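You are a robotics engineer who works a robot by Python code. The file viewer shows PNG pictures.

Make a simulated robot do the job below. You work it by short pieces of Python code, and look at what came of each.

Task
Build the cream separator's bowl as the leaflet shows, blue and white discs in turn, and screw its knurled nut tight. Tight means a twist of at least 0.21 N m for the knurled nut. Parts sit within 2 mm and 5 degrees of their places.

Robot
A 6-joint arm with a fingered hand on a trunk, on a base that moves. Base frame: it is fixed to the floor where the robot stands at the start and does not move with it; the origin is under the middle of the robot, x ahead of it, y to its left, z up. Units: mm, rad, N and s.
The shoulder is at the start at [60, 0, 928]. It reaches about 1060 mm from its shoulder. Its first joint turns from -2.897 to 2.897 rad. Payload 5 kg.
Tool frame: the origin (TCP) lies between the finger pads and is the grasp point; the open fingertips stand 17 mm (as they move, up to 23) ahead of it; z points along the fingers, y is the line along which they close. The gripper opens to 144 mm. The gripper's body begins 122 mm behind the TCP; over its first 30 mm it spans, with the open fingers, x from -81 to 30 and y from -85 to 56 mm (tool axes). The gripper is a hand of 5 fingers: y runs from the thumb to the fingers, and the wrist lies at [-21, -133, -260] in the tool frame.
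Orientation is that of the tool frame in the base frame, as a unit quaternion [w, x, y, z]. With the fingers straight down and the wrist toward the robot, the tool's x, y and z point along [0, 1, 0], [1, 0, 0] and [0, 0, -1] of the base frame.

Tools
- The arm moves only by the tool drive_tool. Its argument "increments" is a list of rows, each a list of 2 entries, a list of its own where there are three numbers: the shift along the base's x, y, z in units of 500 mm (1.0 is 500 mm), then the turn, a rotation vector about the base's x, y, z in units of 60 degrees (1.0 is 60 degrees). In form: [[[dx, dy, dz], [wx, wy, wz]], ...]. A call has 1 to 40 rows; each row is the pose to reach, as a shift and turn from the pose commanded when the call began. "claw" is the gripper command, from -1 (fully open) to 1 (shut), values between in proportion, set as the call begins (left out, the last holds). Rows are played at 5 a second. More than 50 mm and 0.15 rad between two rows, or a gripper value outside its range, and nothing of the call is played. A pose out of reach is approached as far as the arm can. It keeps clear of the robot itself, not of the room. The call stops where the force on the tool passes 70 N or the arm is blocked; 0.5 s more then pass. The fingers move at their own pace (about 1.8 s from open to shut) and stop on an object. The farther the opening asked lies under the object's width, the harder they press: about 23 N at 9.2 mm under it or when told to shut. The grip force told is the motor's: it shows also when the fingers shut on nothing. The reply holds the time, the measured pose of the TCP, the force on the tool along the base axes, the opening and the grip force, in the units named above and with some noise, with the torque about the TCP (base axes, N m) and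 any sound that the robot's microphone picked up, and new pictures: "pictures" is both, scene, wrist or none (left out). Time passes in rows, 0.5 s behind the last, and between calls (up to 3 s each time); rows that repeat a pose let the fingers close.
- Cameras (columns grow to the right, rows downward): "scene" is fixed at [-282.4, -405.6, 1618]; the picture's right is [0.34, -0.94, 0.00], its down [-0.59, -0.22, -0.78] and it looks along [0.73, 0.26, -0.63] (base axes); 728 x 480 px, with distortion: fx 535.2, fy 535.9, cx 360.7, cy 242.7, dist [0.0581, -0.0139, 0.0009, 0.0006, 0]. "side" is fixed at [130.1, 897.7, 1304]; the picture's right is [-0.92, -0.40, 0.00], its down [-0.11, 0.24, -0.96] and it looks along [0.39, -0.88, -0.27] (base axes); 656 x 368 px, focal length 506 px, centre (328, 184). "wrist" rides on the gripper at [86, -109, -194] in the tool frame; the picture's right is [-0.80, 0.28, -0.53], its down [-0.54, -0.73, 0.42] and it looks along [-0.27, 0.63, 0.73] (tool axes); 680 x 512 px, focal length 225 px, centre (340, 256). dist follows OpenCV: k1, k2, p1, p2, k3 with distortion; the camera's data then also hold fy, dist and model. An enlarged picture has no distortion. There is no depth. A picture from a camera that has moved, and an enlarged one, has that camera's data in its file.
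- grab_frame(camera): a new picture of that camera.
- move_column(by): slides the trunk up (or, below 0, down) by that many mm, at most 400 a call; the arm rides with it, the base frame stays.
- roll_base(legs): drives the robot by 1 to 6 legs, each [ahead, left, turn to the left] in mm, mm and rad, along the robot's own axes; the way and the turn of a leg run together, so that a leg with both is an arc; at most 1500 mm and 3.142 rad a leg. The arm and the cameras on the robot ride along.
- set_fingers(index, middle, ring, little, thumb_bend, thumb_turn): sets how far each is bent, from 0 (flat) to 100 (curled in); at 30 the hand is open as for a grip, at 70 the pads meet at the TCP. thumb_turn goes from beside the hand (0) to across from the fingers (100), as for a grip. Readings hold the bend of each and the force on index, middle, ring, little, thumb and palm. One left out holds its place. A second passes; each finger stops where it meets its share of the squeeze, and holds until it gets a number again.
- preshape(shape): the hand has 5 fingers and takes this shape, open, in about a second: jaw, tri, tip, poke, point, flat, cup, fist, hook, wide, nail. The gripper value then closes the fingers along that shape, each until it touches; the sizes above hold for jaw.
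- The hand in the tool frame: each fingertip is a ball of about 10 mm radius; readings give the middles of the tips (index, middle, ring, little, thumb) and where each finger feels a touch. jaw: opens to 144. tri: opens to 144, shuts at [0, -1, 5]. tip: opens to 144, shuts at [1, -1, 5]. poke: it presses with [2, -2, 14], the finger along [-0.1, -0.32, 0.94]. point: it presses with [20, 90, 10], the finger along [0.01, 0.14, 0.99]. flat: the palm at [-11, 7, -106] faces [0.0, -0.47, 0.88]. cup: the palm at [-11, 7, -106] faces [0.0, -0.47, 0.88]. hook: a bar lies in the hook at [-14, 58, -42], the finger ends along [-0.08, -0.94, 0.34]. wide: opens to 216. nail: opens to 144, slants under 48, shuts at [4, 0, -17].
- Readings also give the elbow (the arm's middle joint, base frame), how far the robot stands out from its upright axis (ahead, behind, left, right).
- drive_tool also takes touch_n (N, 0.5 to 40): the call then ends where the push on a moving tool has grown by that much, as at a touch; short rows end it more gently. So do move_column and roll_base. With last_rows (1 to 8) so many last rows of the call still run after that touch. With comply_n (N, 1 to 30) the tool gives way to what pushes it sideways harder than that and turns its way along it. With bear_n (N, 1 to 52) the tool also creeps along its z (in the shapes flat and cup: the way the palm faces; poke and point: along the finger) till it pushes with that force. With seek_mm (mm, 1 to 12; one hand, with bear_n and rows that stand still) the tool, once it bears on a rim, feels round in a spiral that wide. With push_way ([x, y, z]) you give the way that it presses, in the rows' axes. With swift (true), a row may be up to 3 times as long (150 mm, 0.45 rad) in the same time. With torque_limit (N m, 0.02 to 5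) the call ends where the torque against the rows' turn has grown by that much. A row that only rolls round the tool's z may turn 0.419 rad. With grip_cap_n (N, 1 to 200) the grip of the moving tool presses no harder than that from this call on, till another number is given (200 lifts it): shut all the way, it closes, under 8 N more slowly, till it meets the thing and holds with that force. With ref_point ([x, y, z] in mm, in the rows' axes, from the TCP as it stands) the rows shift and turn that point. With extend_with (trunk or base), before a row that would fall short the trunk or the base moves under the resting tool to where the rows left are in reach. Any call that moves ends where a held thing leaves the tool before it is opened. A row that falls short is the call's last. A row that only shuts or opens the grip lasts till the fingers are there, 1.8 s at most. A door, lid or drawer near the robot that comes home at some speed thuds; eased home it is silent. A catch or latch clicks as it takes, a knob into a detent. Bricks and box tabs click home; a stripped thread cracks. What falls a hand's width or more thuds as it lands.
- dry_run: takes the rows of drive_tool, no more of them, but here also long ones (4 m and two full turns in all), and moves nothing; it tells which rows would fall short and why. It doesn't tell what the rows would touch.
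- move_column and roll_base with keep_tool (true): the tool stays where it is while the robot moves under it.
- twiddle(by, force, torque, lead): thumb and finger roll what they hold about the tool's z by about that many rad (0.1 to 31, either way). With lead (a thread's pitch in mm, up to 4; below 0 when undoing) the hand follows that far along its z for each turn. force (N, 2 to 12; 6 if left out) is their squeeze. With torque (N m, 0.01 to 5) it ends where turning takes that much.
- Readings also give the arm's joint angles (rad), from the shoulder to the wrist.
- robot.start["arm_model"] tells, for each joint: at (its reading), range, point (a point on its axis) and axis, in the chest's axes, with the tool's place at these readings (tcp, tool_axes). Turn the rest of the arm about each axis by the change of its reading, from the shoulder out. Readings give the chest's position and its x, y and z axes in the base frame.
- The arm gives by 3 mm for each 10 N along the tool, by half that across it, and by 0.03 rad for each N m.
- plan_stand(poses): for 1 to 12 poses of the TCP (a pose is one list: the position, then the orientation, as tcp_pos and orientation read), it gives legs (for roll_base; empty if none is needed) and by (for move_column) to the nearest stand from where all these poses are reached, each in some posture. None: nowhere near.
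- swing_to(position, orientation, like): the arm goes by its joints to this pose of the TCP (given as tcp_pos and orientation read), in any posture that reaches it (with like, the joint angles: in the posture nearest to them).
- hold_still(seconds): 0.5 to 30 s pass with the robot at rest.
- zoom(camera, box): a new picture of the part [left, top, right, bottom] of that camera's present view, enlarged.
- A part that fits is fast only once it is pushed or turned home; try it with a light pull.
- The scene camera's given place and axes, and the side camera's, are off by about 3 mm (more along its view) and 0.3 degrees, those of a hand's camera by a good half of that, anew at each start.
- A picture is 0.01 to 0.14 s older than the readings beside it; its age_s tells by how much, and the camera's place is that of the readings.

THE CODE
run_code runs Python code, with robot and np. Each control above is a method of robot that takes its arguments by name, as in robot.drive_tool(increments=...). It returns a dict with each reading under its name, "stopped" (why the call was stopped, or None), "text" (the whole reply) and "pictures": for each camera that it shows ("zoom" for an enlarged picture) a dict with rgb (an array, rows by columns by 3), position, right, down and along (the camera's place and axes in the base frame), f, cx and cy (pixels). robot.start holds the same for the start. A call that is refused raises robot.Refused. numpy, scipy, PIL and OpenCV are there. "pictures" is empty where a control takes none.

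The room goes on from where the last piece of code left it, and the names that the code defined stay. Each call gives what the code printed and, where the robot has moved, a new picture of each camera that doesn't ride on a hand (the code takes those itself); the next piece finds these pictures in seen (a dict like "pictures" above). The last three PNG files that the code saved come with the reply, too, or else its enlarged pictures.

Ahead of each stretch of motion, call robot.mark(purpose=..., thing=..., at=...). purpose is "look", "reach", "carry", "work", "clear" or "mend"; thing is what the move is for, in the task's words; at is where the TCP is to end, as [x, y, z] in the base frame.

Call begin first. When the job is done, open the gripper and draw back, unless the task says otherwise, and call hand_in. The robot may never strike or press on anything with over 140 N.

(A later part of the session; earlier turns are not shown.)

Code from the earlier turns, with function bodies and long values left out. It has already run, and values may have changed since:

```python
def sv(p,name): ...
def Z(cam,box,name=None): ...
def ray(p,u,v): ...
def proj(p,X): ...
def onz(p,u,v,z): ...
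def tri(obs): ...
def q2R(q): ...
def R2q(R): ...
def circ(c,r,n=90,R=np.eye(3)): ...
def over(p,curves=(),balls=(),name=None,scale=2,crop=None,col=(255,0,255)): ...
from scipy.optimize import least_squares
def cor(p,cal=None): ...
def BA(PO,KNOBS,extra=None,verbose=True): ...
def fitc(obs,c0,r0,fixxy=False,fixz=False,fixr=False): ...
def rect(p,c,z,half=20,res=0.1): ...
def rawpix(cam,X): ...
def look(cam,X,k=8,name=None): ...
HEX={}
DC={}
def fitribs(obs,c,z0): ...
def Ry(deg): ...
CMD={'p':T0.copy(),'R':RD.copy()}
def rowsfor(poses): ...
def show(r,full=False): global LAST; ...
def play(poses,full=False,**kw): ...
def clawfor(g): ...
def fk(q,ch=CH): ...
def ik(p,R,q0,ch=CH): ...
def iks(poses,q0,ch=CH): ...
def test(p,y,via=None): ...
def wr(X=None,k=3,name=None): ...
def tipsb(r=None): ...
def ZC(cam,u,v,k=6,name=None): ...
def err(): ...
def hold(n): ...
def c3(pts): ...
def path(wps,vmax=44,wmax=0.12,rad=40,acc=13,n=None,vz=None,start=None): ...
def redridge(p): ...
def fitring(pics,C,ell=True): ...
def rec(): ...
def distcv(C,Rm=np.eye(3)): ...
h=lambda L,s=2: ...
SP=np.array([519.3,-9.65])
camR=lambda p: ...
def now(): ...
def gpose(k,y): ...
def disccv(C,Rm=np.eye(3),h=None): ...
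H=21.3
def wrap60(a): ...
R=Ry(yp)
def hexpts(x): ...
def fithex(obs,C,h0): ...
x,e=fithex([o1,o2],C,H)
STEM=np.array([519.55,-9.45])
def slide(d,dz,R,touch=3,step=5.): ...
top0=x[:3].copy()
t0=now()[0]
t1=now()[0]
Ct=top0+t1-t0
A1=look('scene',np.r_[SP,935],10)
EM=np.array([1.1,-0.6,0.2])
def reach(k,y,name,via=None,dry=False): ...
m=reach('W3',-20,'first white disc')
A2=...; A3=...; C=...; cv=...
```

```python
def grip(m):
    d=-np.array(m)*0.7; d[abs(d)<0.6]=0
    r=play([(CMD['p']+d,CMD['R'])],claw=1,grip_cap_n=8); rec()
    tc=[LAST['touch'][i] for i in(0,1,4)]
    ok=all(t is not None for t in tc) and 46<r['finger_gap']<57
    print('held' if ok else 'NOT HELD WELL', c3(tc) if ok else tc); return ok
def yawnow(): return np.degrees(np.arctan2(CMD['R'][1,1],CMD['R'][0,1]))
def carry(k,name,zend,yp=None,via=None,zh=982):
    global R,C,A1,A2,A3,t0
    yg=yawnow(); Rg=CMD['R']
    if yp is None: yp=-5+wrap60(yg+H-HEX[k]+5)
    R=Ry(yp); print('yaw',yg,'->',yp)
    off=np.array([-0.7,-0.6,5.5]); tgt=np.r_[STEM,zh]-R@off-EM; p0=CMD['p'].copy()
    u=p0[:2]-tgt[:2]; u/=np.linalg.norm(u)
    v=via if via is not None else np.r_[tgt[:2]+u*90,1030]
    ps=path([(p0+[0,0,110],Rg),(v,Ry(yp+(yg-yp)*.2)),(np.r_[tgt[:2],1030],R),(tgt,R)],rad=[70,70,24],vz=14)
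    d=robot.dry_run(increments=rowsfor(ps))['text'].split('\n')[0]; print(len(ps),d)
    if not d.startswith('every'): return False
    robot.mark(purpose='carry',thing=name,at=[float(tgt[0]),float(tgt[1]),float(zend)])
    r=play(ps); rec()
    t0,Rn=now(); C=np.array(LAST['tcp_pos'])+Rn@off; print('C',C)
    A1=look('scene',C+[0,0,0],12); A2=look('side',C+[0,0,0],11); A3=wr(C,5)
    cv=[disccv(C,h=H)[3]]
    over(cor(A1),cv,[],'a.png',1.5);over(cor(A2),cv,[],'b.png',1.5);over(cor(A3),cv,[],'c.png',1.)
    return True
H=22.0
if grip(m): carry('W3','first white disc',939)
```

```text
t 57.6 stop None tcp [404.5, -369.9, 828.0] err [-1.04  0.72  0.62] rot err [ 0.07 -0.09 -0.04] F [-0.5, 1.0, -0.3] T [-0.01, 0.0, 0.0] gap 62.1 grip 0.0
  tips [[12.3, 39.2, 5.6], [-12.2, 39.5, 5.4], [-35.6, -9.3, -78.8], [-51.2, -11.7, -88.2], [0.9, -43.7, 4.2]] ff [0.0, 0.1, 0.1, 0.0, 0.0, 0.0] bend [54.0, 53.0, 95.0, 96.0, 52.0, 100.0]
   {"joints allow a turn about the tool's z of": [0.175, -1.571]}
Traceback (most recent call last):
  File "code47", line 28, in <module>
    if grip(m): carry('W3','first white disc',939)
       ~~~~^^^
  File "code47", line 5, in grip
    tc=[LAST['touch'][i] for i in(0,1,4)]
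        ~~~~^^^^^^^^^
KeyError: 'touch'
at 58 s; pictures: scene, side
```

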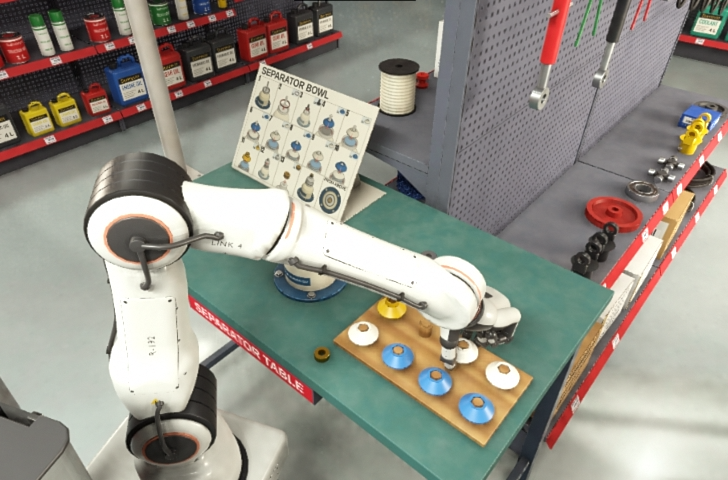

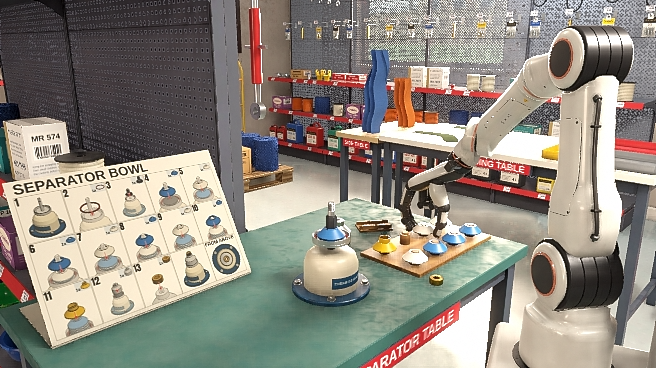

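```python
def held():
    tc=[LAST.get('touch',[None]*6)[i] for i in(0,1,4)]
    ok=all(t is not None for t in tc) and 46<LAST['finger_gap']<57 and LAST['grip_force']>6
    print('held' if ok else 'NOT HELD WELL', c3(tc) if ok else tc); return ok
def grip(m):
    d=-np.array(m)*0.7; d[abs(d)<0.8]=0
    r=play([(CMD['p']+d,CMD['R'])]*(5 if d.any() else 1),claw=1,grip_cap_n=8); rec()
    return held()
r=play(hold(2),claw=1,grip_cap_n=8)
if held(): carry('W3','first white disc',939)
```

```text
t 58.7 stop None tcp [404.4, -370.0, 828.0] err [-1.14  0.62  0.62] rot err [ 0.07 -0.09 -0.04] F [-0.3, 1.0, -0.2] T [-0.02, 0.04, 0.0] gap 51.1 grip 8.2
  tips [[12.6, 33.7, 5.6], [-11.3, 34.1, 5.3], [-34.9, -9.9, -85.6], [-50.9, -10.2, -94.0], [-0.2, -37.4, 3.7]] ff [3.6, 3.1, 0.1, 0.0, 6.8, 0.0] bend [56.0, 57.0, 98.0, 100.0, 55.0, 100.0]
   {'mean force': [0.22, 0.09, 0.23], 'touch': [[11.4, 26.3, 4.3], [-9.5, 26.0, 5.8], None, None, [0.8, -29.7, 3.9]], "joints allow a turn about the tool's z of": [0.175, -1.571]}
held (array([ 1.34, -0.8 ]), np.float64(28.906587113416702))
yaw -20.0 -> -2.1100967520577356
18 every row is in reach
t 63.4 stop None tcp [520.2, -9.9, 986.4] err [ 1.12 -1.73 -0.9 ] rot err [ 0.08 -0.08 -0.16] F [0.9, 0.4, -0.4] T [0.01, -0.02, 0.0] gap 51.9 grip 7.8
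  tips [[12.6, 33.7, 5.6], [-11.3, 34.1, 5.3], [-35.9, -5.8, -92.8], [-52.9, -7.0, -100.2], [-0.2, -37.4, 3.7]] ff [3.8, 3.2, 0.0, 0.0, 7.1, 0.1] bend [57.0, 57.0, 100.0, 100.0, 55.0, 100.0]
   {'touch': [[10.9, 27.2, 4.9], [-9.8, 26.0, 5.1], None, None, [1.0, -30.1, 4.6]], "joints allow a turn about the tool's z of": [2.443, -1.92]}
C [519.58 -10.56 980.9 ]
at 63 s; pictures: scene, side, a.png, b.png, c.png
```

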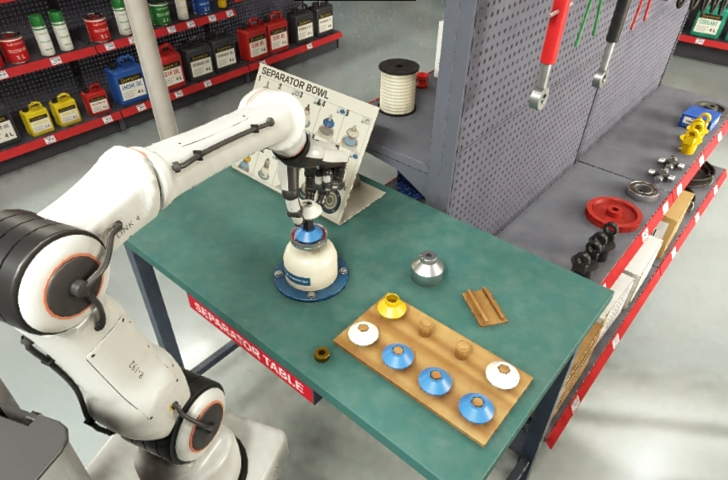

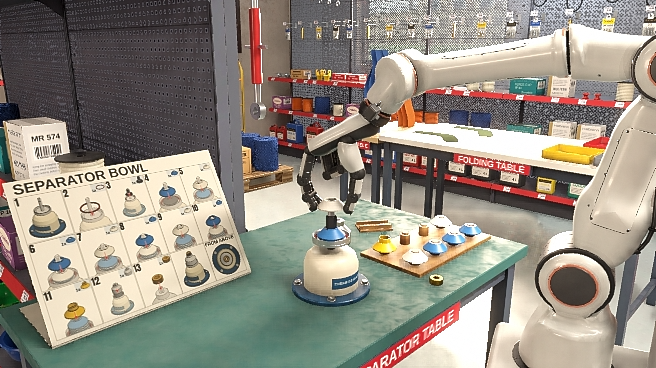

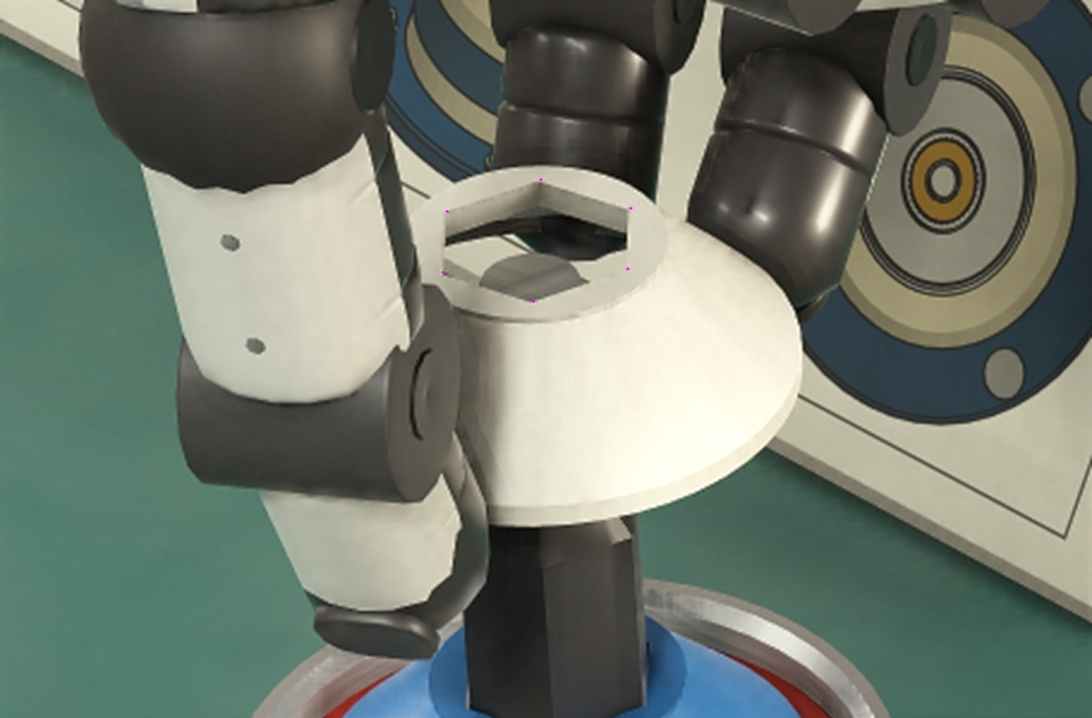

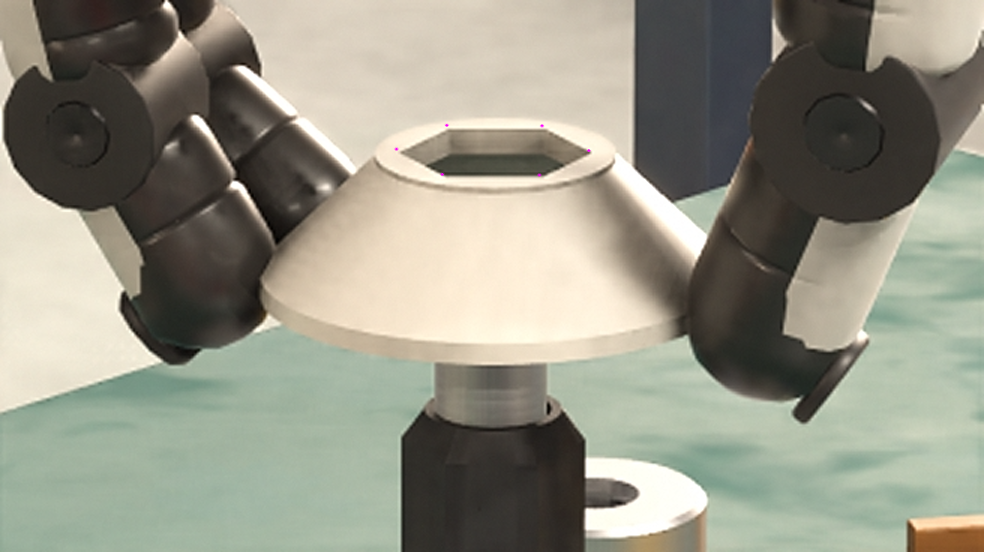

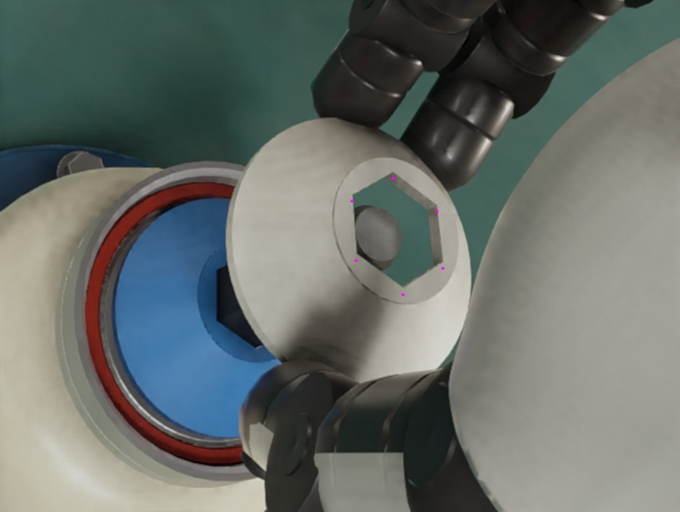

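```python
def fitstem(obs):
    def res(x):
        out=[]
        for p,pts in obs:
            t=np.radians(x[0]+60*np.arange(6)); V=np.c_[x[1]+11.35*np.cos(t),x[2]+11.35*np.sin(t),np.full(6,959.7)]
            uv=proj(cor(p),V)
            for w in pts: out+=list(uv[np.argmin(np.linalg.norm(uv-w,axis=1))]-w)
        return out
    s=least_squares(res,[H,*STEM]); return s.x,round(float(np.sqrt(np.mean(s.fun**2))),2)
x,e=fithex([(A1,h([(541,181),(630,209),(628,268),(533,301),(443,273),(447,211)],1.5)),(A2,h([(448,128),(543,129),(590,152),(541,176),(441,175),(397,150)],1.5))],C,H); print(x,e)
st_,e=fitstem([(A1,h([(552,566),(624,539)],1.5)),(A2,h([(457,464),(536,465),(402,438),(585,441)],1.5))]); print(st_,e)
def place(x,ztop,name,dyaw=0,c=None):
    global Ct
    c=SP if c is None else c
    t0=now()[0]; R2=Ry(yawnow()+dyaw)
    r=slide(c-x[:2],x[2]-ztop,R2)
    Ct=x[:3]+now()[0]-t0; print('disc top',Ct)
    if r['stopped'] and Ct[2]>ztop+3.5:
        print('stopped early'); look('scene',np.r_[SP,950],9,'a.png'); look('side',np.r_[SP,950],8,'b.png'); return False
    return True
def release(name,zt):
    global A1,A2
    robot.mark(purpose='clear',thing=name,at=[521.,-10.,1020.])
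    r=play(hold(1),claw=clawfor(75)); rec()
    A1=look('scene',np.r_[SP,940],10); A2=look('side',np.r_[SP,940],9)
    cv=disccv(np.r_[SP,zt-16.35],h=H)
    over(cor(A1),cv,[],'a.png',1.5);over(cor(A2),cv,[],'b.png',1.5)
if place(x,948.5,'first white disc'): release('first white disc',938.3)
```

```text
[519.53 -10.52 997.13  21.97   0.31   0.26] 0.11
[ 24.79 518.9   -9.51] 2.86
t 66.0 stop None tcp [520.3, -8.2, 938.0] err [ 1.46 -0.9  -0.67] rot err [ 0.16 -0.17 -0.16] F [-0.4, -0.3, -0.3] T [0.02, -0.01, 0.0] gap 51.4 grip 8.2
  tips [[12.6, 33.7, 5.6], [-11.3, 34.1, 5.3], [-35.9, -5.8, -92.8], [-52.9, -7.0, -100.2], [-0.2, -39.8, 4.2]] ff [3.4, 3.0, 0.1, 0.0, 6.7, 0.1] bend [57.0, 57.0, 100.0, 100.0, 55.0, 100.0]
   {'touch': [[10.6, 25.6, 5.2], [-10.8, 26.7, 5.4], None, None, [0.8, -29.9, 4.1]], "joints allow a turn about the tool's z of": [4.014, -1.92]}
disc top [518.3   -8.82 948.89]
t 67.6 stop None tcp [520.4, -8.0, 938.2] err [ 1.56 -0.7  -0.47] rot err [ 0.08 -0.08 -0.16] F [0.1, 0.4, 0.4] T [-0.02, -0.05, 0.04] gap 74.4 grip 0.1
  tips [[13.4, 46.9, 4.9], [-12.2, 47.7, 5.2], [-35.1, -10.9, -78.7], [-51.7, -11.3, -88.3], [-0.6, -49.1, 3.6]] ff [0.0, 0.1, 0.1, 0.0, 0.0, 0.1] bend [49.0, 49.0, 95.0, 96.0, 49.0, 100.0]
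   {'mean force': [0.03, -0.21, -0.25], "joints allow a turn about the tool's z of": [4.014, -1.92]}
at 68 s; pictures: scene, side, a.png, b.png
```

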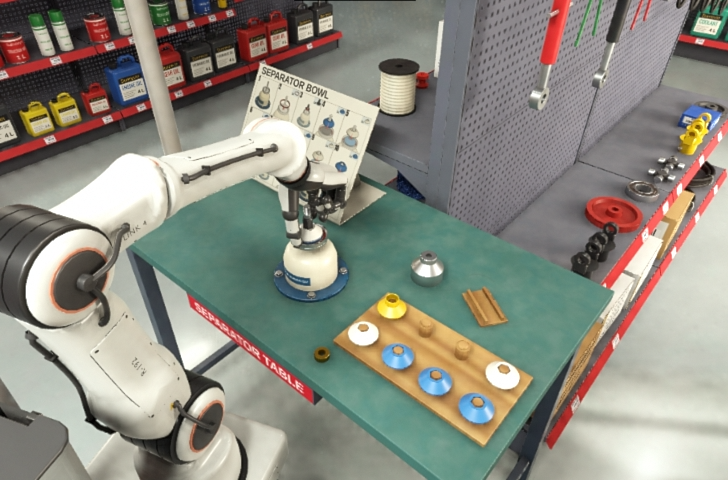

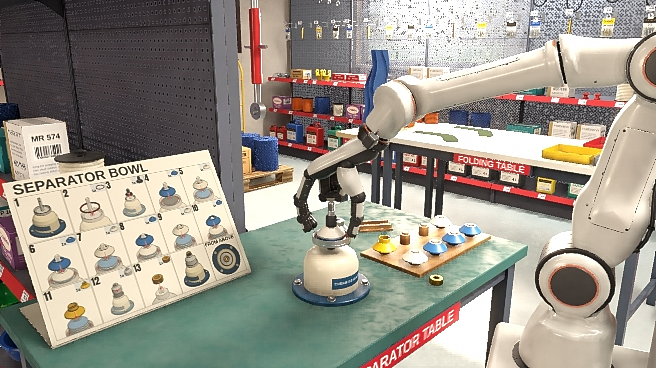

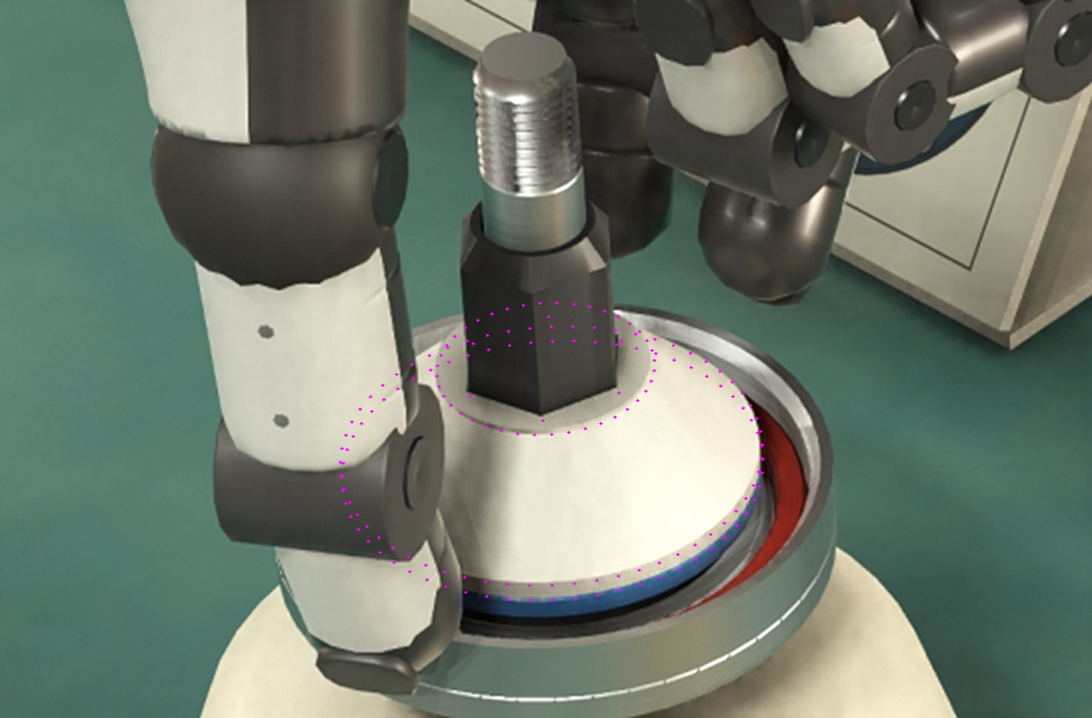

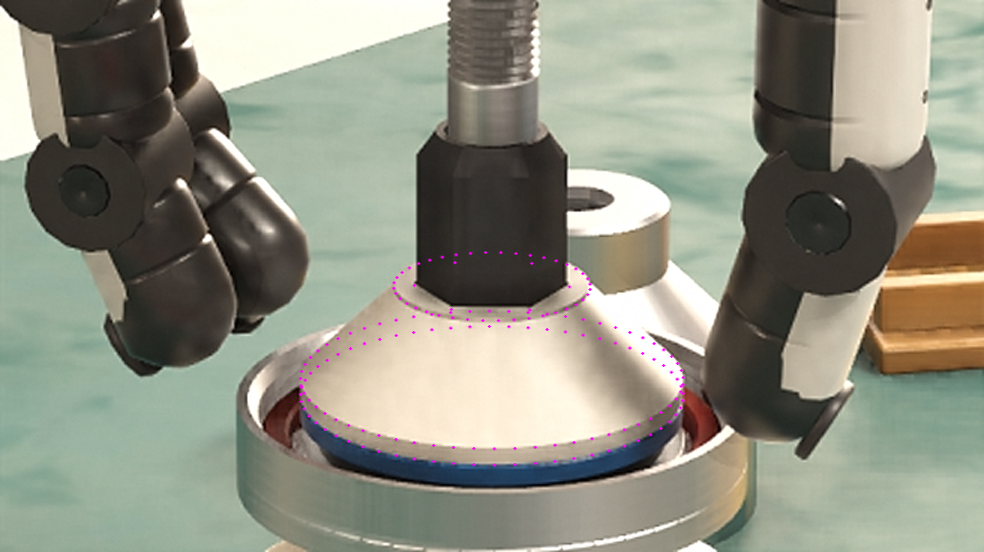

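```python
H=22.3; STEM=SP.copy(); EM=np.array([0.9,-0.7,0.2])
def fetch(k,y,name,zend,via=None,via2=None):
    m=reach(k,y,name,via)
    if m is None: return
    if np.abs(m[:2]).max()>3.2 or abs(m[2])>3: print('large miss'); return
    if grip(m): carry(k,name,zend,via=via2)
fetch('B2',6,'second blue disc',939)
```

```text
18 would fall short: row 9, 10, 11, 12, 13, 14, 15, 16, 17, 18 (row 9: the arm would meet the robot's body; short by 13.0 mm and 0.0 rad; another posture of the arm reaches the last pose; with extend_with the robot looks for a place from which the rows are in reach)
at 68 s; pictures: scene, side
```

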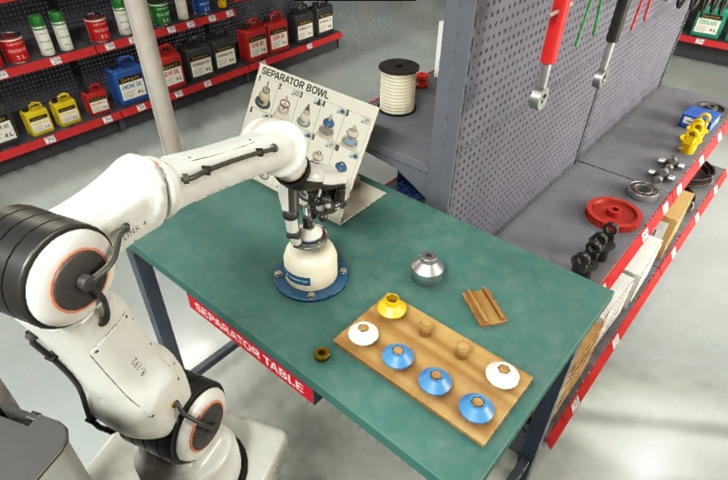

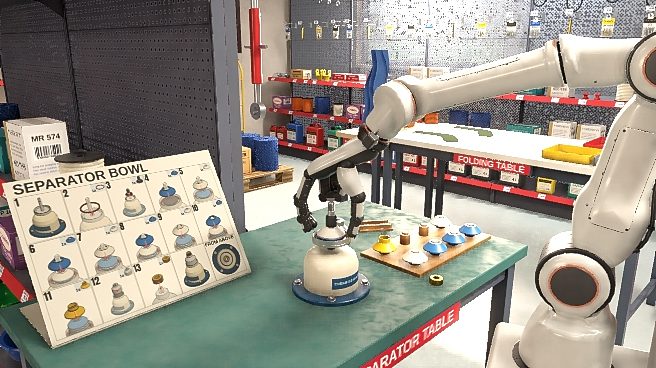

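```python
def pick_path(mk,name=''):
    for bow in(0,20,40,60,80,100):
        ps=mk(bow); d=robot.dry_run(increments=rowsfor(ps))['text'].split('\n')[0]
        if d.startswith('every'):
            if bow: 
                ps2=mk(bow+10)
                if robot.dry_run(increments=rowsfor(ps2))['text'].startswith('every'): ps=ps2
            q=iks(ps,LAST['joint angles']); print('bow',bow,'rows',len(ps),'min q2',q[:,1].min().round(2),'max q4',q[:,3].max().round(2)); return ps
    print('no path',d); return None
def outward(p):
    u=np.array(p[:2])-[60,0]; return u/np.linalg.norm(u)
def reach(k,y,name,via=None):
    g,Rg=gpose(k,y); p0=CMD['p'].copy(); gc=g-EM; y0=yawnow()
    def mk(bow):
        v=p0[:2]+(gc[:2]-p0[:2])*0.45; v=v+outward(v)*bow
        return path([(np.r_[p0[:2],1026],CMD['R']),(np.r_[v,1005],Ry(y0+(y-y0)*.7)),(gc+[0,0,85],Rg),(gc,Rg)],rad=[24,80,45],vz=30)
    ps=pick_path(mk)
    if ps is None: return None
    robot.mark(purpose='reach',thing=name,at=list(map(float,g)))
    r=play(ps,claw=clawfor(75)); rec(); m=np.array(LAST['tcp_pos'])-g; print('miss',m,now()[0]-[.6,-1.5,0]-g)
    return m
def carry(k,name,zend,yp=None,via=None,zh=982,off=np.array([-0.7,-0.6,5.5])):
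    global R,C,A1,A2,A3,t0
    yg=yawnow(); Rg=CMD['R']
    if yp is None: yp=-5+wrap60(yg+H-HEX[k]+5)
    R=Ry(yp); print('yaw',yg,'->',yp)
    tgt=np.r_[STEM,zh]-R@off-EM; p0=CMD['p'].copy()
    u=p0[:2]-tgt[:2]; u/=np.linalg.norm(u)
    def mk(bow):
        v=tgt[:2]+u*110; v=v+outward(v)*bow
        return path([(p0+[0,0,90],Rg),(np.r_[v,1026],Ry(yp+(yg-yp)*.45)),(np.r_[tgt[:2],1030],R),(tgt,R)],rad=[55,70,24],vz=14)
    ps=pick_path(mk)
    if ps is None: return False
    robot.mark(purpose='carry',thing=name,at=[float(tgt[0]),float(tgt[1]),float(zend)])
    r=play(ps); rec()
    t0,Rn=now(); C=np.array(LAST['tcp_pos'])+Rn@off; print('C',C)
    A1=look('scene',C+[0,0,0],12); A2=look('side',C+[0,0,0],11); A3=wr(C,5)
    cv=[disccv(C,h=H)[3]]
    over(cor(A1),cv,[],'a.png',1.5);over(cor(A2),cv,[],'b.png',1.5);over(cor(A3),cv,[],'c.png',1.)
    return True
fetch('B2',8,'second blue disc',939)
```

```text
bow 20 rows 18 min q2 -0.38 max q4 2.33
t 72.0 stop None tcp [351.4, -261.6, 829.1] err [ 0.55 -2.41  0.6 ] rot err [0.06 0.25 0.19] F [0.2, 0.5, -0.1] T [0.0, 0.0, 0.0] gap 74.5 grip 0.1
  tips [[13.4, 46.9, 4.9], [-12.2, 47.7, 5.2], [-35.2, -10.7, -78.9], [-51.3, -11.8, -87.8], [-0.6, -49.1, 3.6]] ff [0.1, 0.0, 0.1, 0.0, 0.0, 0.1] bend [49.0, 49.0, 95.0, 96.0, 49.0, 100.0]
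   {"joints allow a turn about the tool's z of": [0.524, -1.222]}
miss [-0.35 -1.71  0.4 ] [-0.88 -0.52 -0.58]
t 73.5 stop None tcp [350.2, -259.0, 828.9] err [-0.65 -1.    0.4 ] rot err [0.06 0.25 0.19] F [-0.9, 0.4, -0.1] T [-0.03, -0.03, -0.01] gap 52.3 grip 8.3
  tips [[12.1, 34.2, 6.2], [-12.8, 34.6, 4.8], [-35.0, -11.0, -82.3], [-50.4, -11.1, -91.7], [-0.2, -38.2, 3.6]] ff [2.5, 3.6, 0.0, 0.0, 6.0, 0.1] bend [56.0, 56.0, 97.0, 98.0, 54.0, 100.0]
   {'mean force': [0.15, 0.21, 0.02], 'touch': [[7.8, 27.1, 4.9], [-8.4, 27.2, 4.7], None, None, [0.0, -29.1, 3.0]], "joints allow a turn about the tool's z of": [0.524, -1.222]}
held (array([-0.47, -0.39]), np.float64(28.710363093742906))
yaw 8.0 -> 8.727285267374711
bow 20 rows 16 min q2 -0.37 max q4 2.33
t 77.1 stop None tcp [519.5, -9.4, 988.6] err [ 0.61 -1.23  1.3 ] rot err [-0.07 -0.09 -0.05] F [0.3, -0.4, 0.3] T [0.01, 0.01, 0.0] gap 50.2 grip 8.3
  tips [[11.9, 34.3, 4.8], [-11.7, 33.5, 5.7], [-36.4, -6.2, -93.6], [-52.2, -7.0, -99.9], [-0.2, -38.2, 3.6]] ff [3.2, 4.2, 0.0, 0.0, 7.1, 0.1] bend [57.0, 56.0, 100.0, 100.0, 55.0, 100.0]
   {'touch': [[9.0, 27.1, 5.3], [-8.5, 26.3, 5.6], None, None, [0.3, -29.8, 4.6]], "joints allow a turn about the tool's z of": [2.618, -1.745]}
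C [519.03 -10.18 983.1 ]
at 77 s; pictures: scene, side, a.png, b.png, c.png
```

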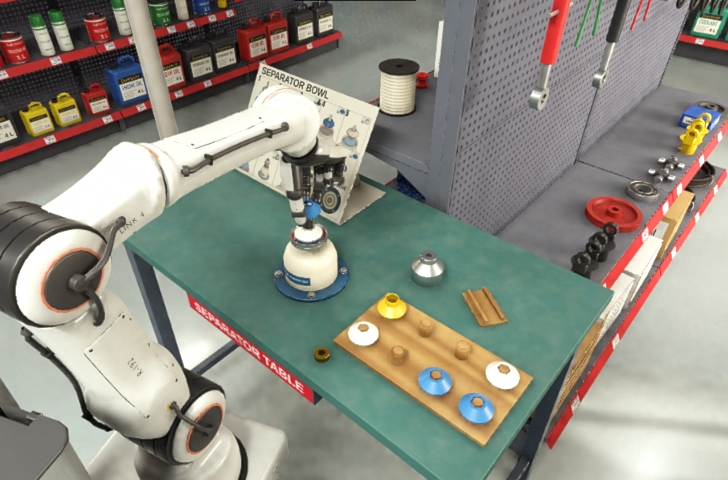

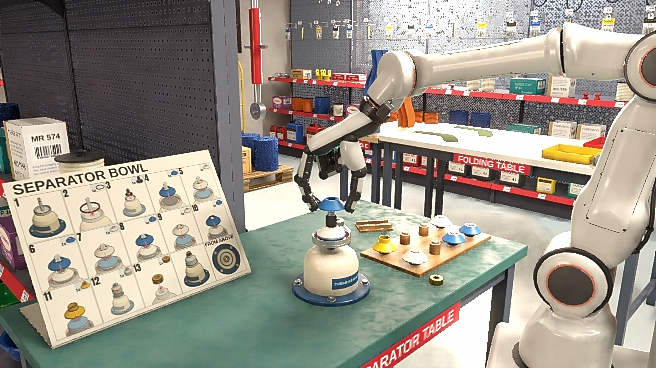

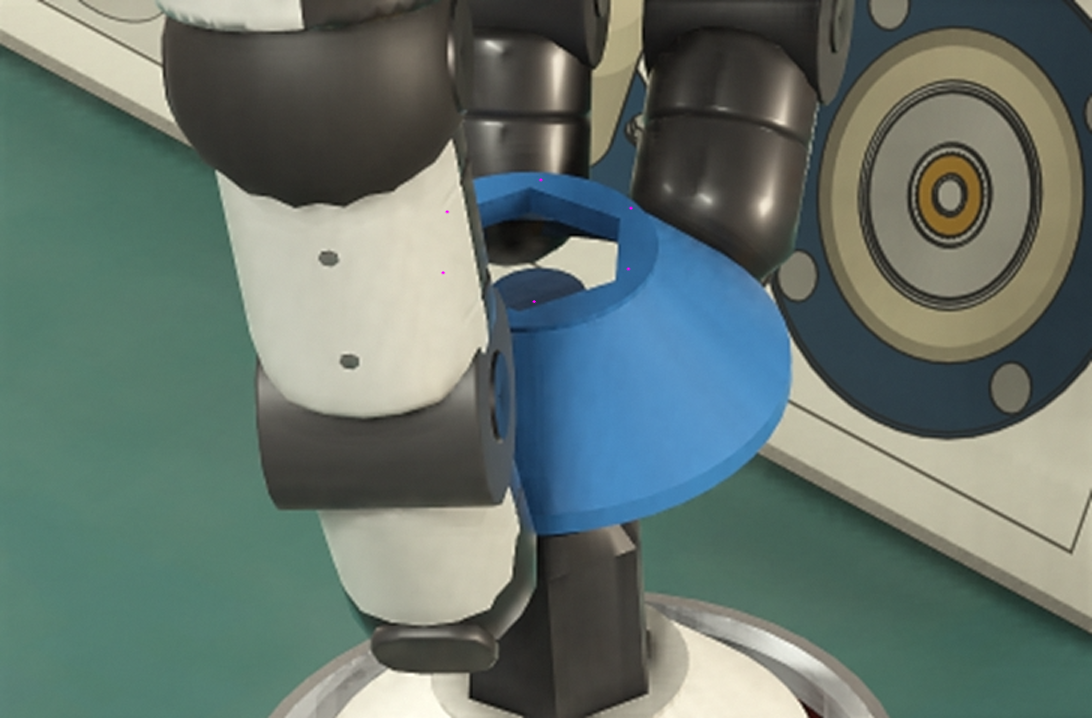

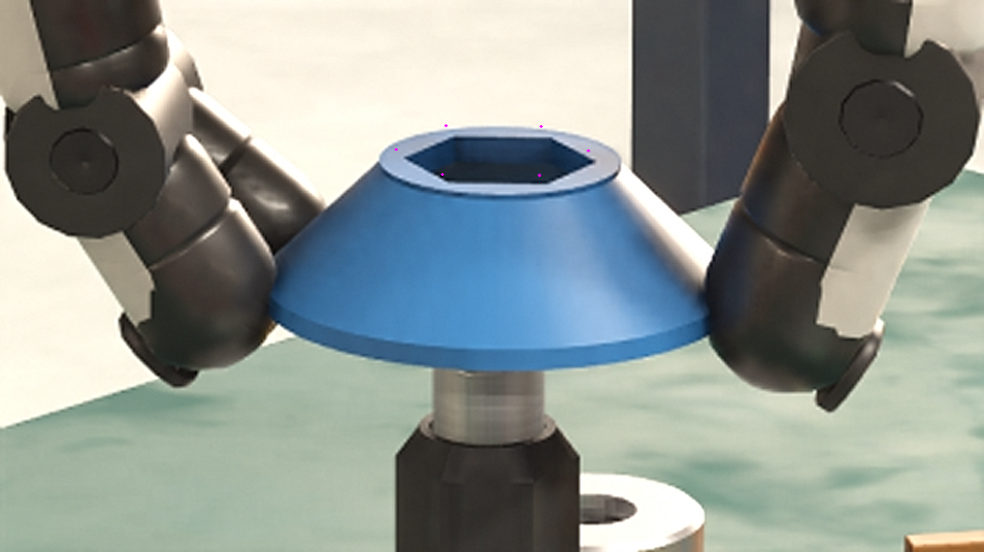

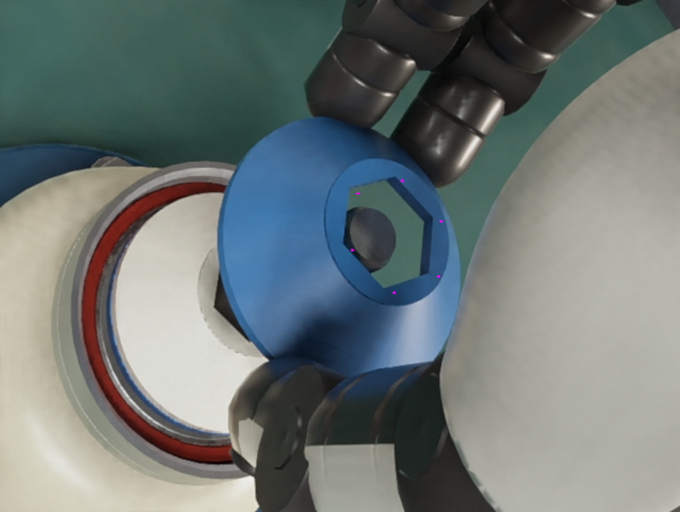

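```python
x,e=fithex([(A1,h([(532,187),(620,218),(616,279),(519,310)],1.5)),(A2,h([(456,136),(551,138),(595,161),(543,184),(445,182),(405,158)],1.5))],C+[-1,1,0],H); print(x,e)
st_,e=fitstem([(A1,h([(556,579),(626,552)],1.5)),(A2,h([(451,483),(529,484),(396,457),(580,459)],1.5))]); print(st_,e)
dy=wrap60(23-x[3]); print(dy)
if e<4 and abs(dy)<6 and place(x,948,'second blue disc',dyaw=dy): release('second blue disc',941.7)
```

```text
[517.77  -9.21 998.76  20.49   0.58   0.03] 0.14
[ 25.33 519.    -8.81] 3.03
2.512024597740755
t 80.1 stop stopped in row 11: the force on the tool changed by as much as was asked; the commanded pose now lies on the row's line, as far along as the tool got tcp [521.3, -9.8, 938.4] err [0. 0. 0.] rot err [ 0.02 -0.16 -0.37] F [-1.8, 0.4, 1.5] T [0.03, -0.04, 0.01] gap 50.1 grip 7.8
  tips [[13.6, 33.4, 6.1], [-11.8, 34.0, 5.3], [-36.4, -6.2, -93.6], [-52.2, -7.0, -99.9], [1.3, -39.2, 4.0]] ff [4.2, 4.1, 0.1, 0.0, 8.2, 0.0] bend [57.0, 57.0, 100.0, 100.0, 55.0, 100.0]
   {'touch': [[11.4, 29.2, 9.4], [-8.5, 26.9, 4.8], None, None, [-0.8, -30.3, 5.3]], "joints allow a turn about the tool's z of": [4.189, -1.745], 'stopped in row 11': "the force on the tool changed by as much as was asked; the commanded pose now lies on the row's line, as far along as the tool got"}
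disc top [519.71 -11.73 946.79]
t 81.8 stop None tcp [521.1, -10.1, 938.5] err [-0.2 -0.3  0.1] rot err [ 0.02 -0.16 -0.37] F [0.2, 0.6, 0.3] T [-0.01, 0.01, 0.05] gap 75.2 grip 0.1
  tips [[11.5, 46.4, 4.9], [-12.2, 46.8, 5.0], [-35.5, -11.1, -79.6], [-50.8, -12.2, -88.0], [0.7, -49.5, 4.4]] ff [0.0, 0.0, 0.0, 0.0, 0.1, 0.0] bend [49.0, 49.0, 95.0, 97.0, 49.0, 100.0]
   {'mean force': [-0.35, 0.27, 0.49], "joints allow a turn about the tool's z of": [4.189, -1.745]}
at 82 s; pictures: scene, side, a.png, b.png
```

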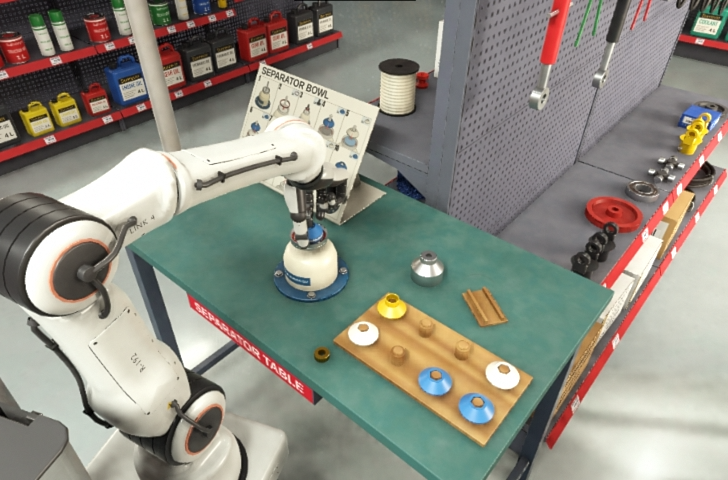

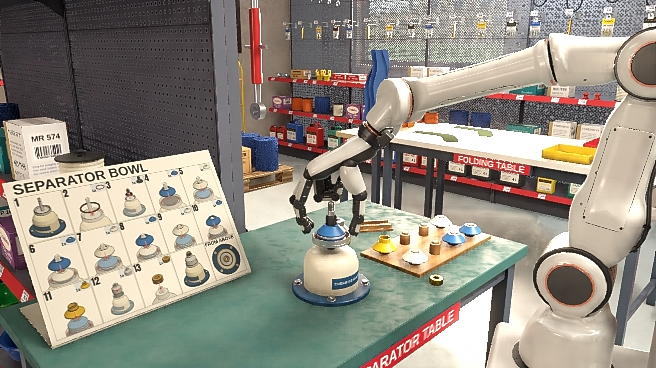

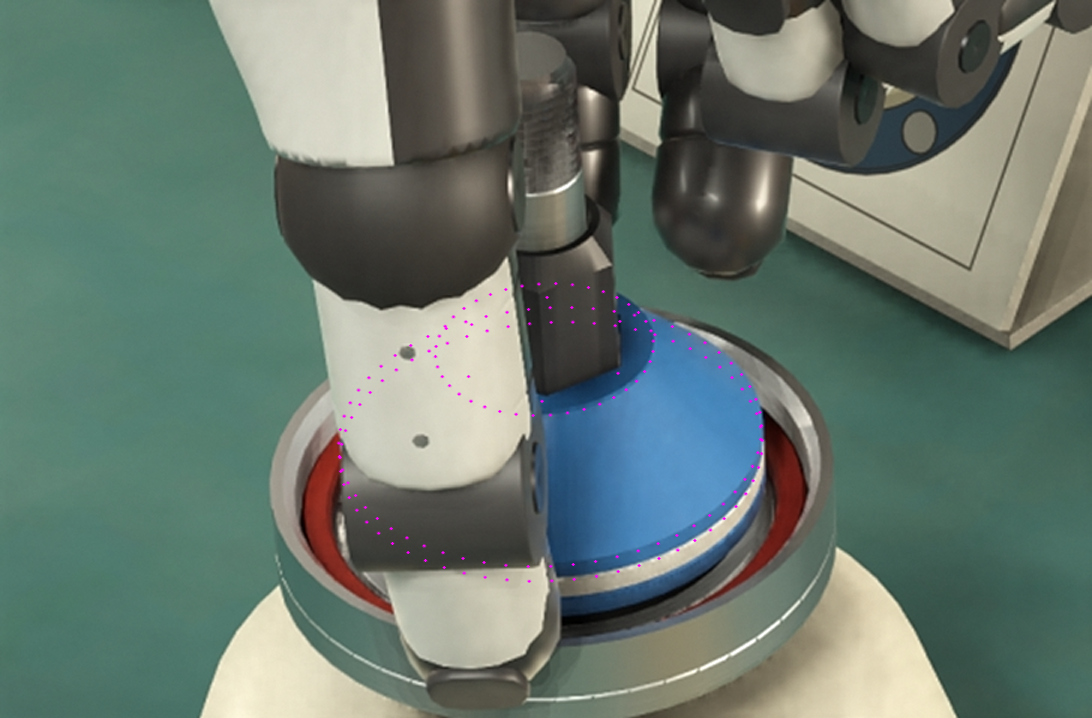

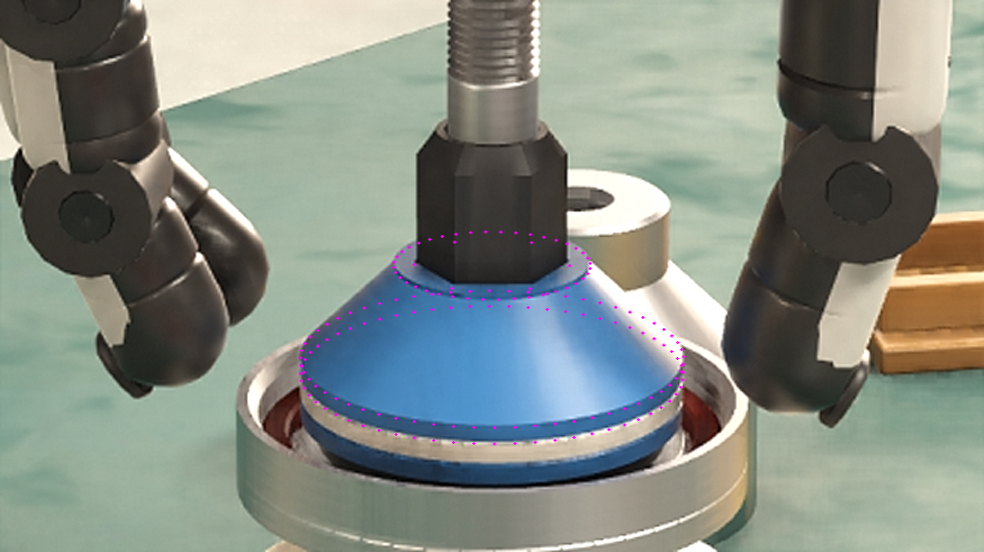

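```python
print(fitstem([(A1,h([(603,266)],1.5)),(A2,h([(462,175),(536,177),(417,152),(567,153)],1.5))]))
H=23.3; EM=np.array([0.0,0.0,0.3])
def play(poses,full=False,**kw):
    r=robot.drive_tool(increments=rowsfor(poses),**kw)
    if r['stopped']:
        pts=np.array([CMD['p']]+[p for p,_ in poses]); m=np.array(r['tcp_pos'])-EM
        import re; mm=re.search(r'row (\d+)',r['stopped']); i=int(mm.group(1)) if mm else len(poses)
        a,b=pts[i-1],pts[i]; L=np.linalg.norm(b-a)
        CMD['p']=a+(b-a)*((m-a)@(b-a))/L**2 if L>1e-6 else m; CMD['R']=poses[i-1][1].copy()
    elif kw.get('bear_n') or kw.get('comply_n'):
        CMD['p']=np.array(r['tcp_pos'])-EM; CMD['R']=poses[-1][1].copy()
    else: CMD['p'],CMD['R']=poses[-1][0].copy(),poses[-1][1].copy()
    show(r,full); return r
fetch('W1',28,'second white disc',939)
```

```text
(array([ 26.28, 518.78,  -9.07]), 1.56)
bow 0 rows 16 min q2 -0.36 max q4 2.34
t 85.5 stop None tcp [380.4, -181.7, 828.3] err [-1.33 -0.57 -0.1 ] rot err [ 0.28  0.24 -0.36] F [0.5, 0.0, 0.5] T [-0.02, 0.01, 0.0] gap 75.2 grip 0.0
  tips [[11.5, 46.4, 4.9], [-12.2, 46.8, 5.0], [-34.8, -9.9, -77.7], [-53.0, -11.9, -88.2], [0.7, -49.5, 4.4]] ff [0.0, 0.0, 0.1, 0.0, 0.0, 0.0] bend [49.0, 49.0, 95.0, 96.0, 49.0, 100.0]
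   {"joints allow a turn about the tool's z of": [0.524, -1.047]}
miss [-1.33 -0.57 -0.4 ] [-2.07  2.57 -1.18]
t 88.0 stop None tcp [380.6, -181.0, 827.8] err [-2.06  0.13 -0.6 ] rot err [ 0.16  0.04 -0.36] F [-1.1, 0.2, 0.7] T [0.01, 0.0, 0.01] gap 49.9 grip 8.0
  tips [[11.7, 35.0, 5.8], [-12.2, 34.2, 5.6], [-35.4, -7.8, -92.5], [-51.8, -8.7, -100.0], [0.1, -38.0, 3.8]] ff [3.4, 3.6, 0.1, 0.0, 7.2, 0.0] bend [56.0, 56.0, 100.0, 100.0, 56.0, 100.0]
   {'mean force': [-0.52, -0.22, 0.17], 'touch': [[9.8, 27.0, 5.9], [-8.8, 26.9, 4.9], None, None, [0.1, -29.1, 4.1]], "joints allow a turn about the tool's z of": [0.524, -1.047]}
held (array([ 0.65, -0.31]), np.float64(28.79927891936158))
yaw 28.0 -> -5.060137600433535
bow 20 rows 15 min q2 -0.37 max q4 2.33
t 91.3 stop None tcp [519.1, -9.1, 987.0] err [-0.86 -0.09 -0.2 ] rot err [0.08 0.08 0.12] F [0.2, -0.1, 0.1] T [-0.03, 0.02, 0.01] gap 50.0 grip 7.6
  tips [[11.7, 35.0, 5.8], [-12.2, 34.2, 5.6], [-36.3, -7.4, -93.0], [-53.3, -7.5, -100.6], [0.1, -38.0, 3.8]] ff [3.4, 3.9, 0.0, 0.0, 7.0, 0.0] bend [56.0, 56.0, 100.0, 100.0, 56.0, 100.0]
   {'touch': [[10.2, 26.6, 6.2], [-10.0, 28.3, 5.6], None, None, [0.0, -28.5, 4.1]], "joints allow a turn about the tool's z of": [2.443, -1.92]}
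C [518.43  -9.75 981.5 ]
at 91 s; pictures: scene, side, a.png, b.png, c.png
```

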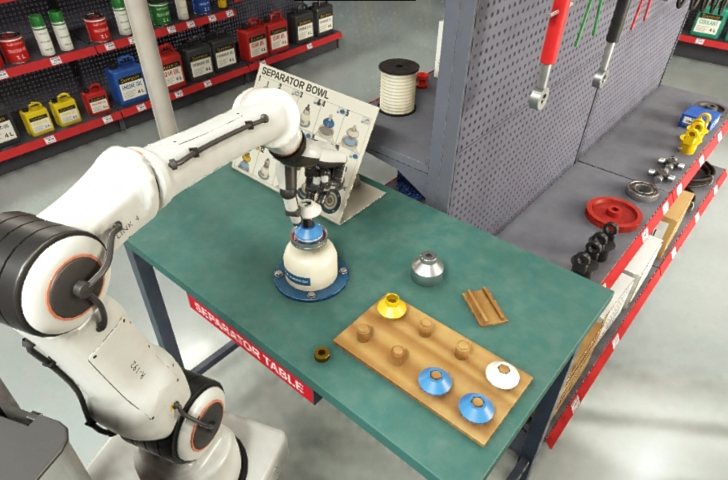

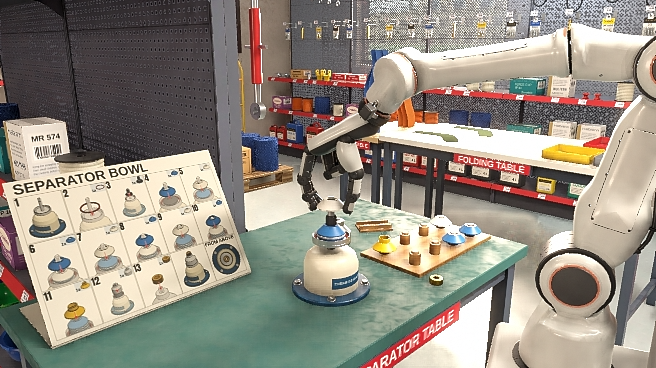

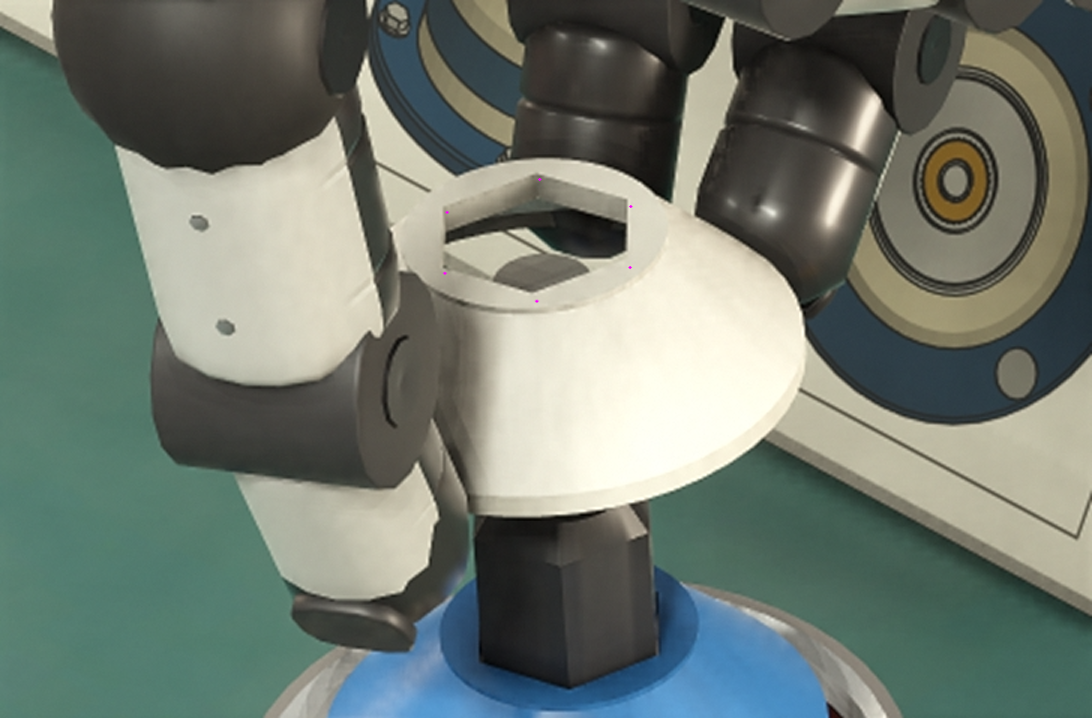

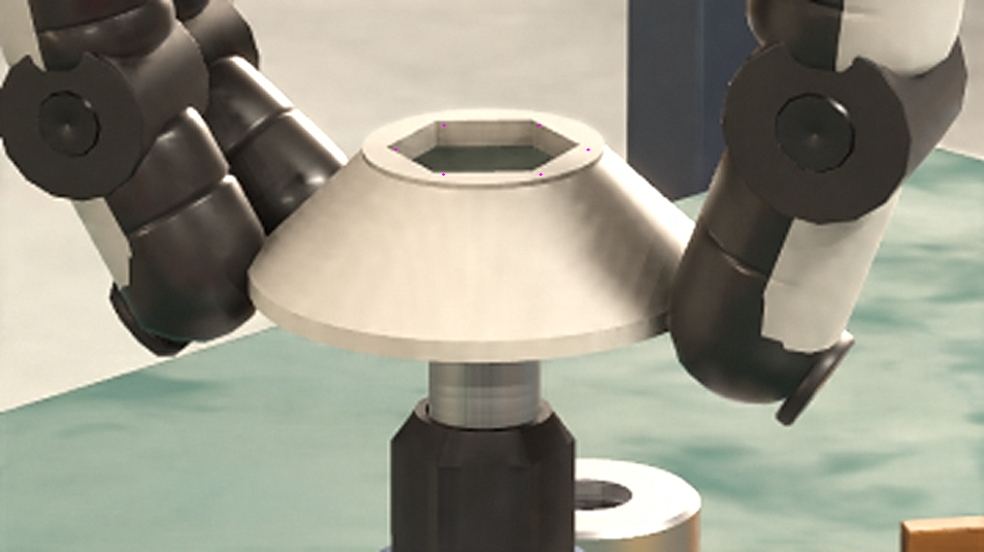

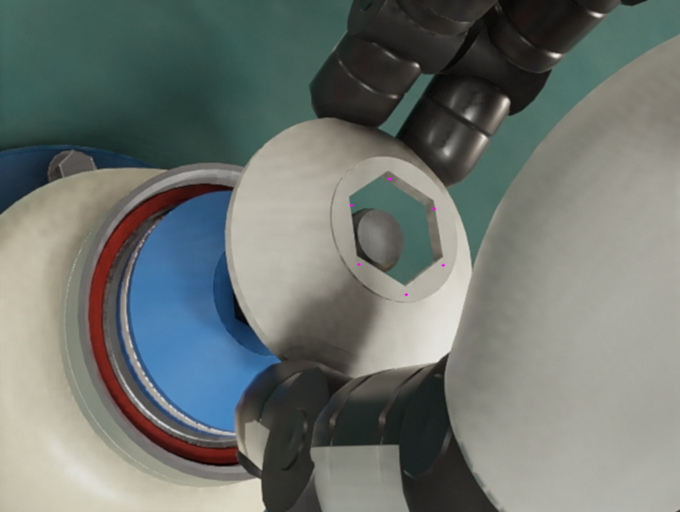

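```python
x,e=fithex([(A1,h([(537,172),(629,199),(627,260),(534,292),(444,266),(445,205)],1.5)),(A2,h([(436,120),(532,120),(579,145),(531,171),(433,171),(388,145)],1.5))],C,H); print(x,e)
print(fitstem([(A1,h([(564,563),(638,536)],1.5)),(A2,h([(448,466),(526,467),(392,440),(576,441)],1.5))]))
def prevhex(pts,z):
    def res(x):
        V=hexpts(np.r_[x[1],x[2],z,x[0],0,0]); uv=proj(cor(A1),V)
        return np.concatenate([uv[np.argmin(np.linalg.norm(uv-w,axis=1))]-w for w in pts])
    return least_squares(res,[H,*SP]).x
print(prevhex(h([(571,688),(659,655),(480,661)],1.5),942))
dy=wrap60(23.8-x[3]); print(dy)
if e<1 and abs(dy)<6 and place(x,950.5,'second white disc',dyaw=dy): release('second white disc',945.4)
```

```text
[519.28  -9.16 998.37  22.89  -0.62  -0.01] 0.12
(array([ 25.18, 519.3 ,  -9.38]), 2.75)
[ 23.86 520.28  -9.49]
0.9099389268092821
t 94.0 stop None tcp [520.8, -10.1, 938.1] err [ 0.82 -0.6  -1.23] rot err [-0.08  0.08  0.02] F [-0.6, -0.4, 1.0] T [0.0, 0.02, 0.02] gap 49.9 grip 7.7
  tips [[11.7, 35.0, 5.8], [-12.2, 34.2, 5.6], [-36.3, -7.4, -93.0], [-53.3, -7.5, -100.6], [0.1, -38.0, 3.8]] ff [3.3, 3.5, 0.0, 0.1, 7.4, 0.0] bend [56.0, 56.0, 100.0, 100.0, 56.0, 100.0]
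   {'touch': [[10.7, 27.5, 5.9], [-10.4, 26.9, 4.8], None, None, [0.1, -29.1, 3.8]], "joints allow a turn about the tool's z of": [3.84, -2.094]}
disc top [521.28  -9.64 949.07]
t 95.7 stop None tcp [521.0, -10.1, 938.2] err [ 1.02 -0.6  -1.13] rot err [-0.08  0.08  0.02] F [0.5, -0.3, 0.0] T [-0.01, -0.02, -0.02] gap 74.7 grip 0.1
  tips [[12.0, 47.5, 5.7], [-12.0, 48.0, 6.4], [-35.2, -10.3, -80.5], [-52.0, -11.4, -89.1], [-0.5, -48.4, 5.3]] ff [0.1, 0.1, 0.0, 0.0, 0.0, 0.0] bend [49.0, 49.0, 96.0, 97.0, 50.0, 100.0]
   {'mean force': [-0.08, -0.09, 0.08], "joints allow a turn about the tool's z of": [3.84, -2.094]}
at 96 s; pictures: scene, side, a.png, b.png
```

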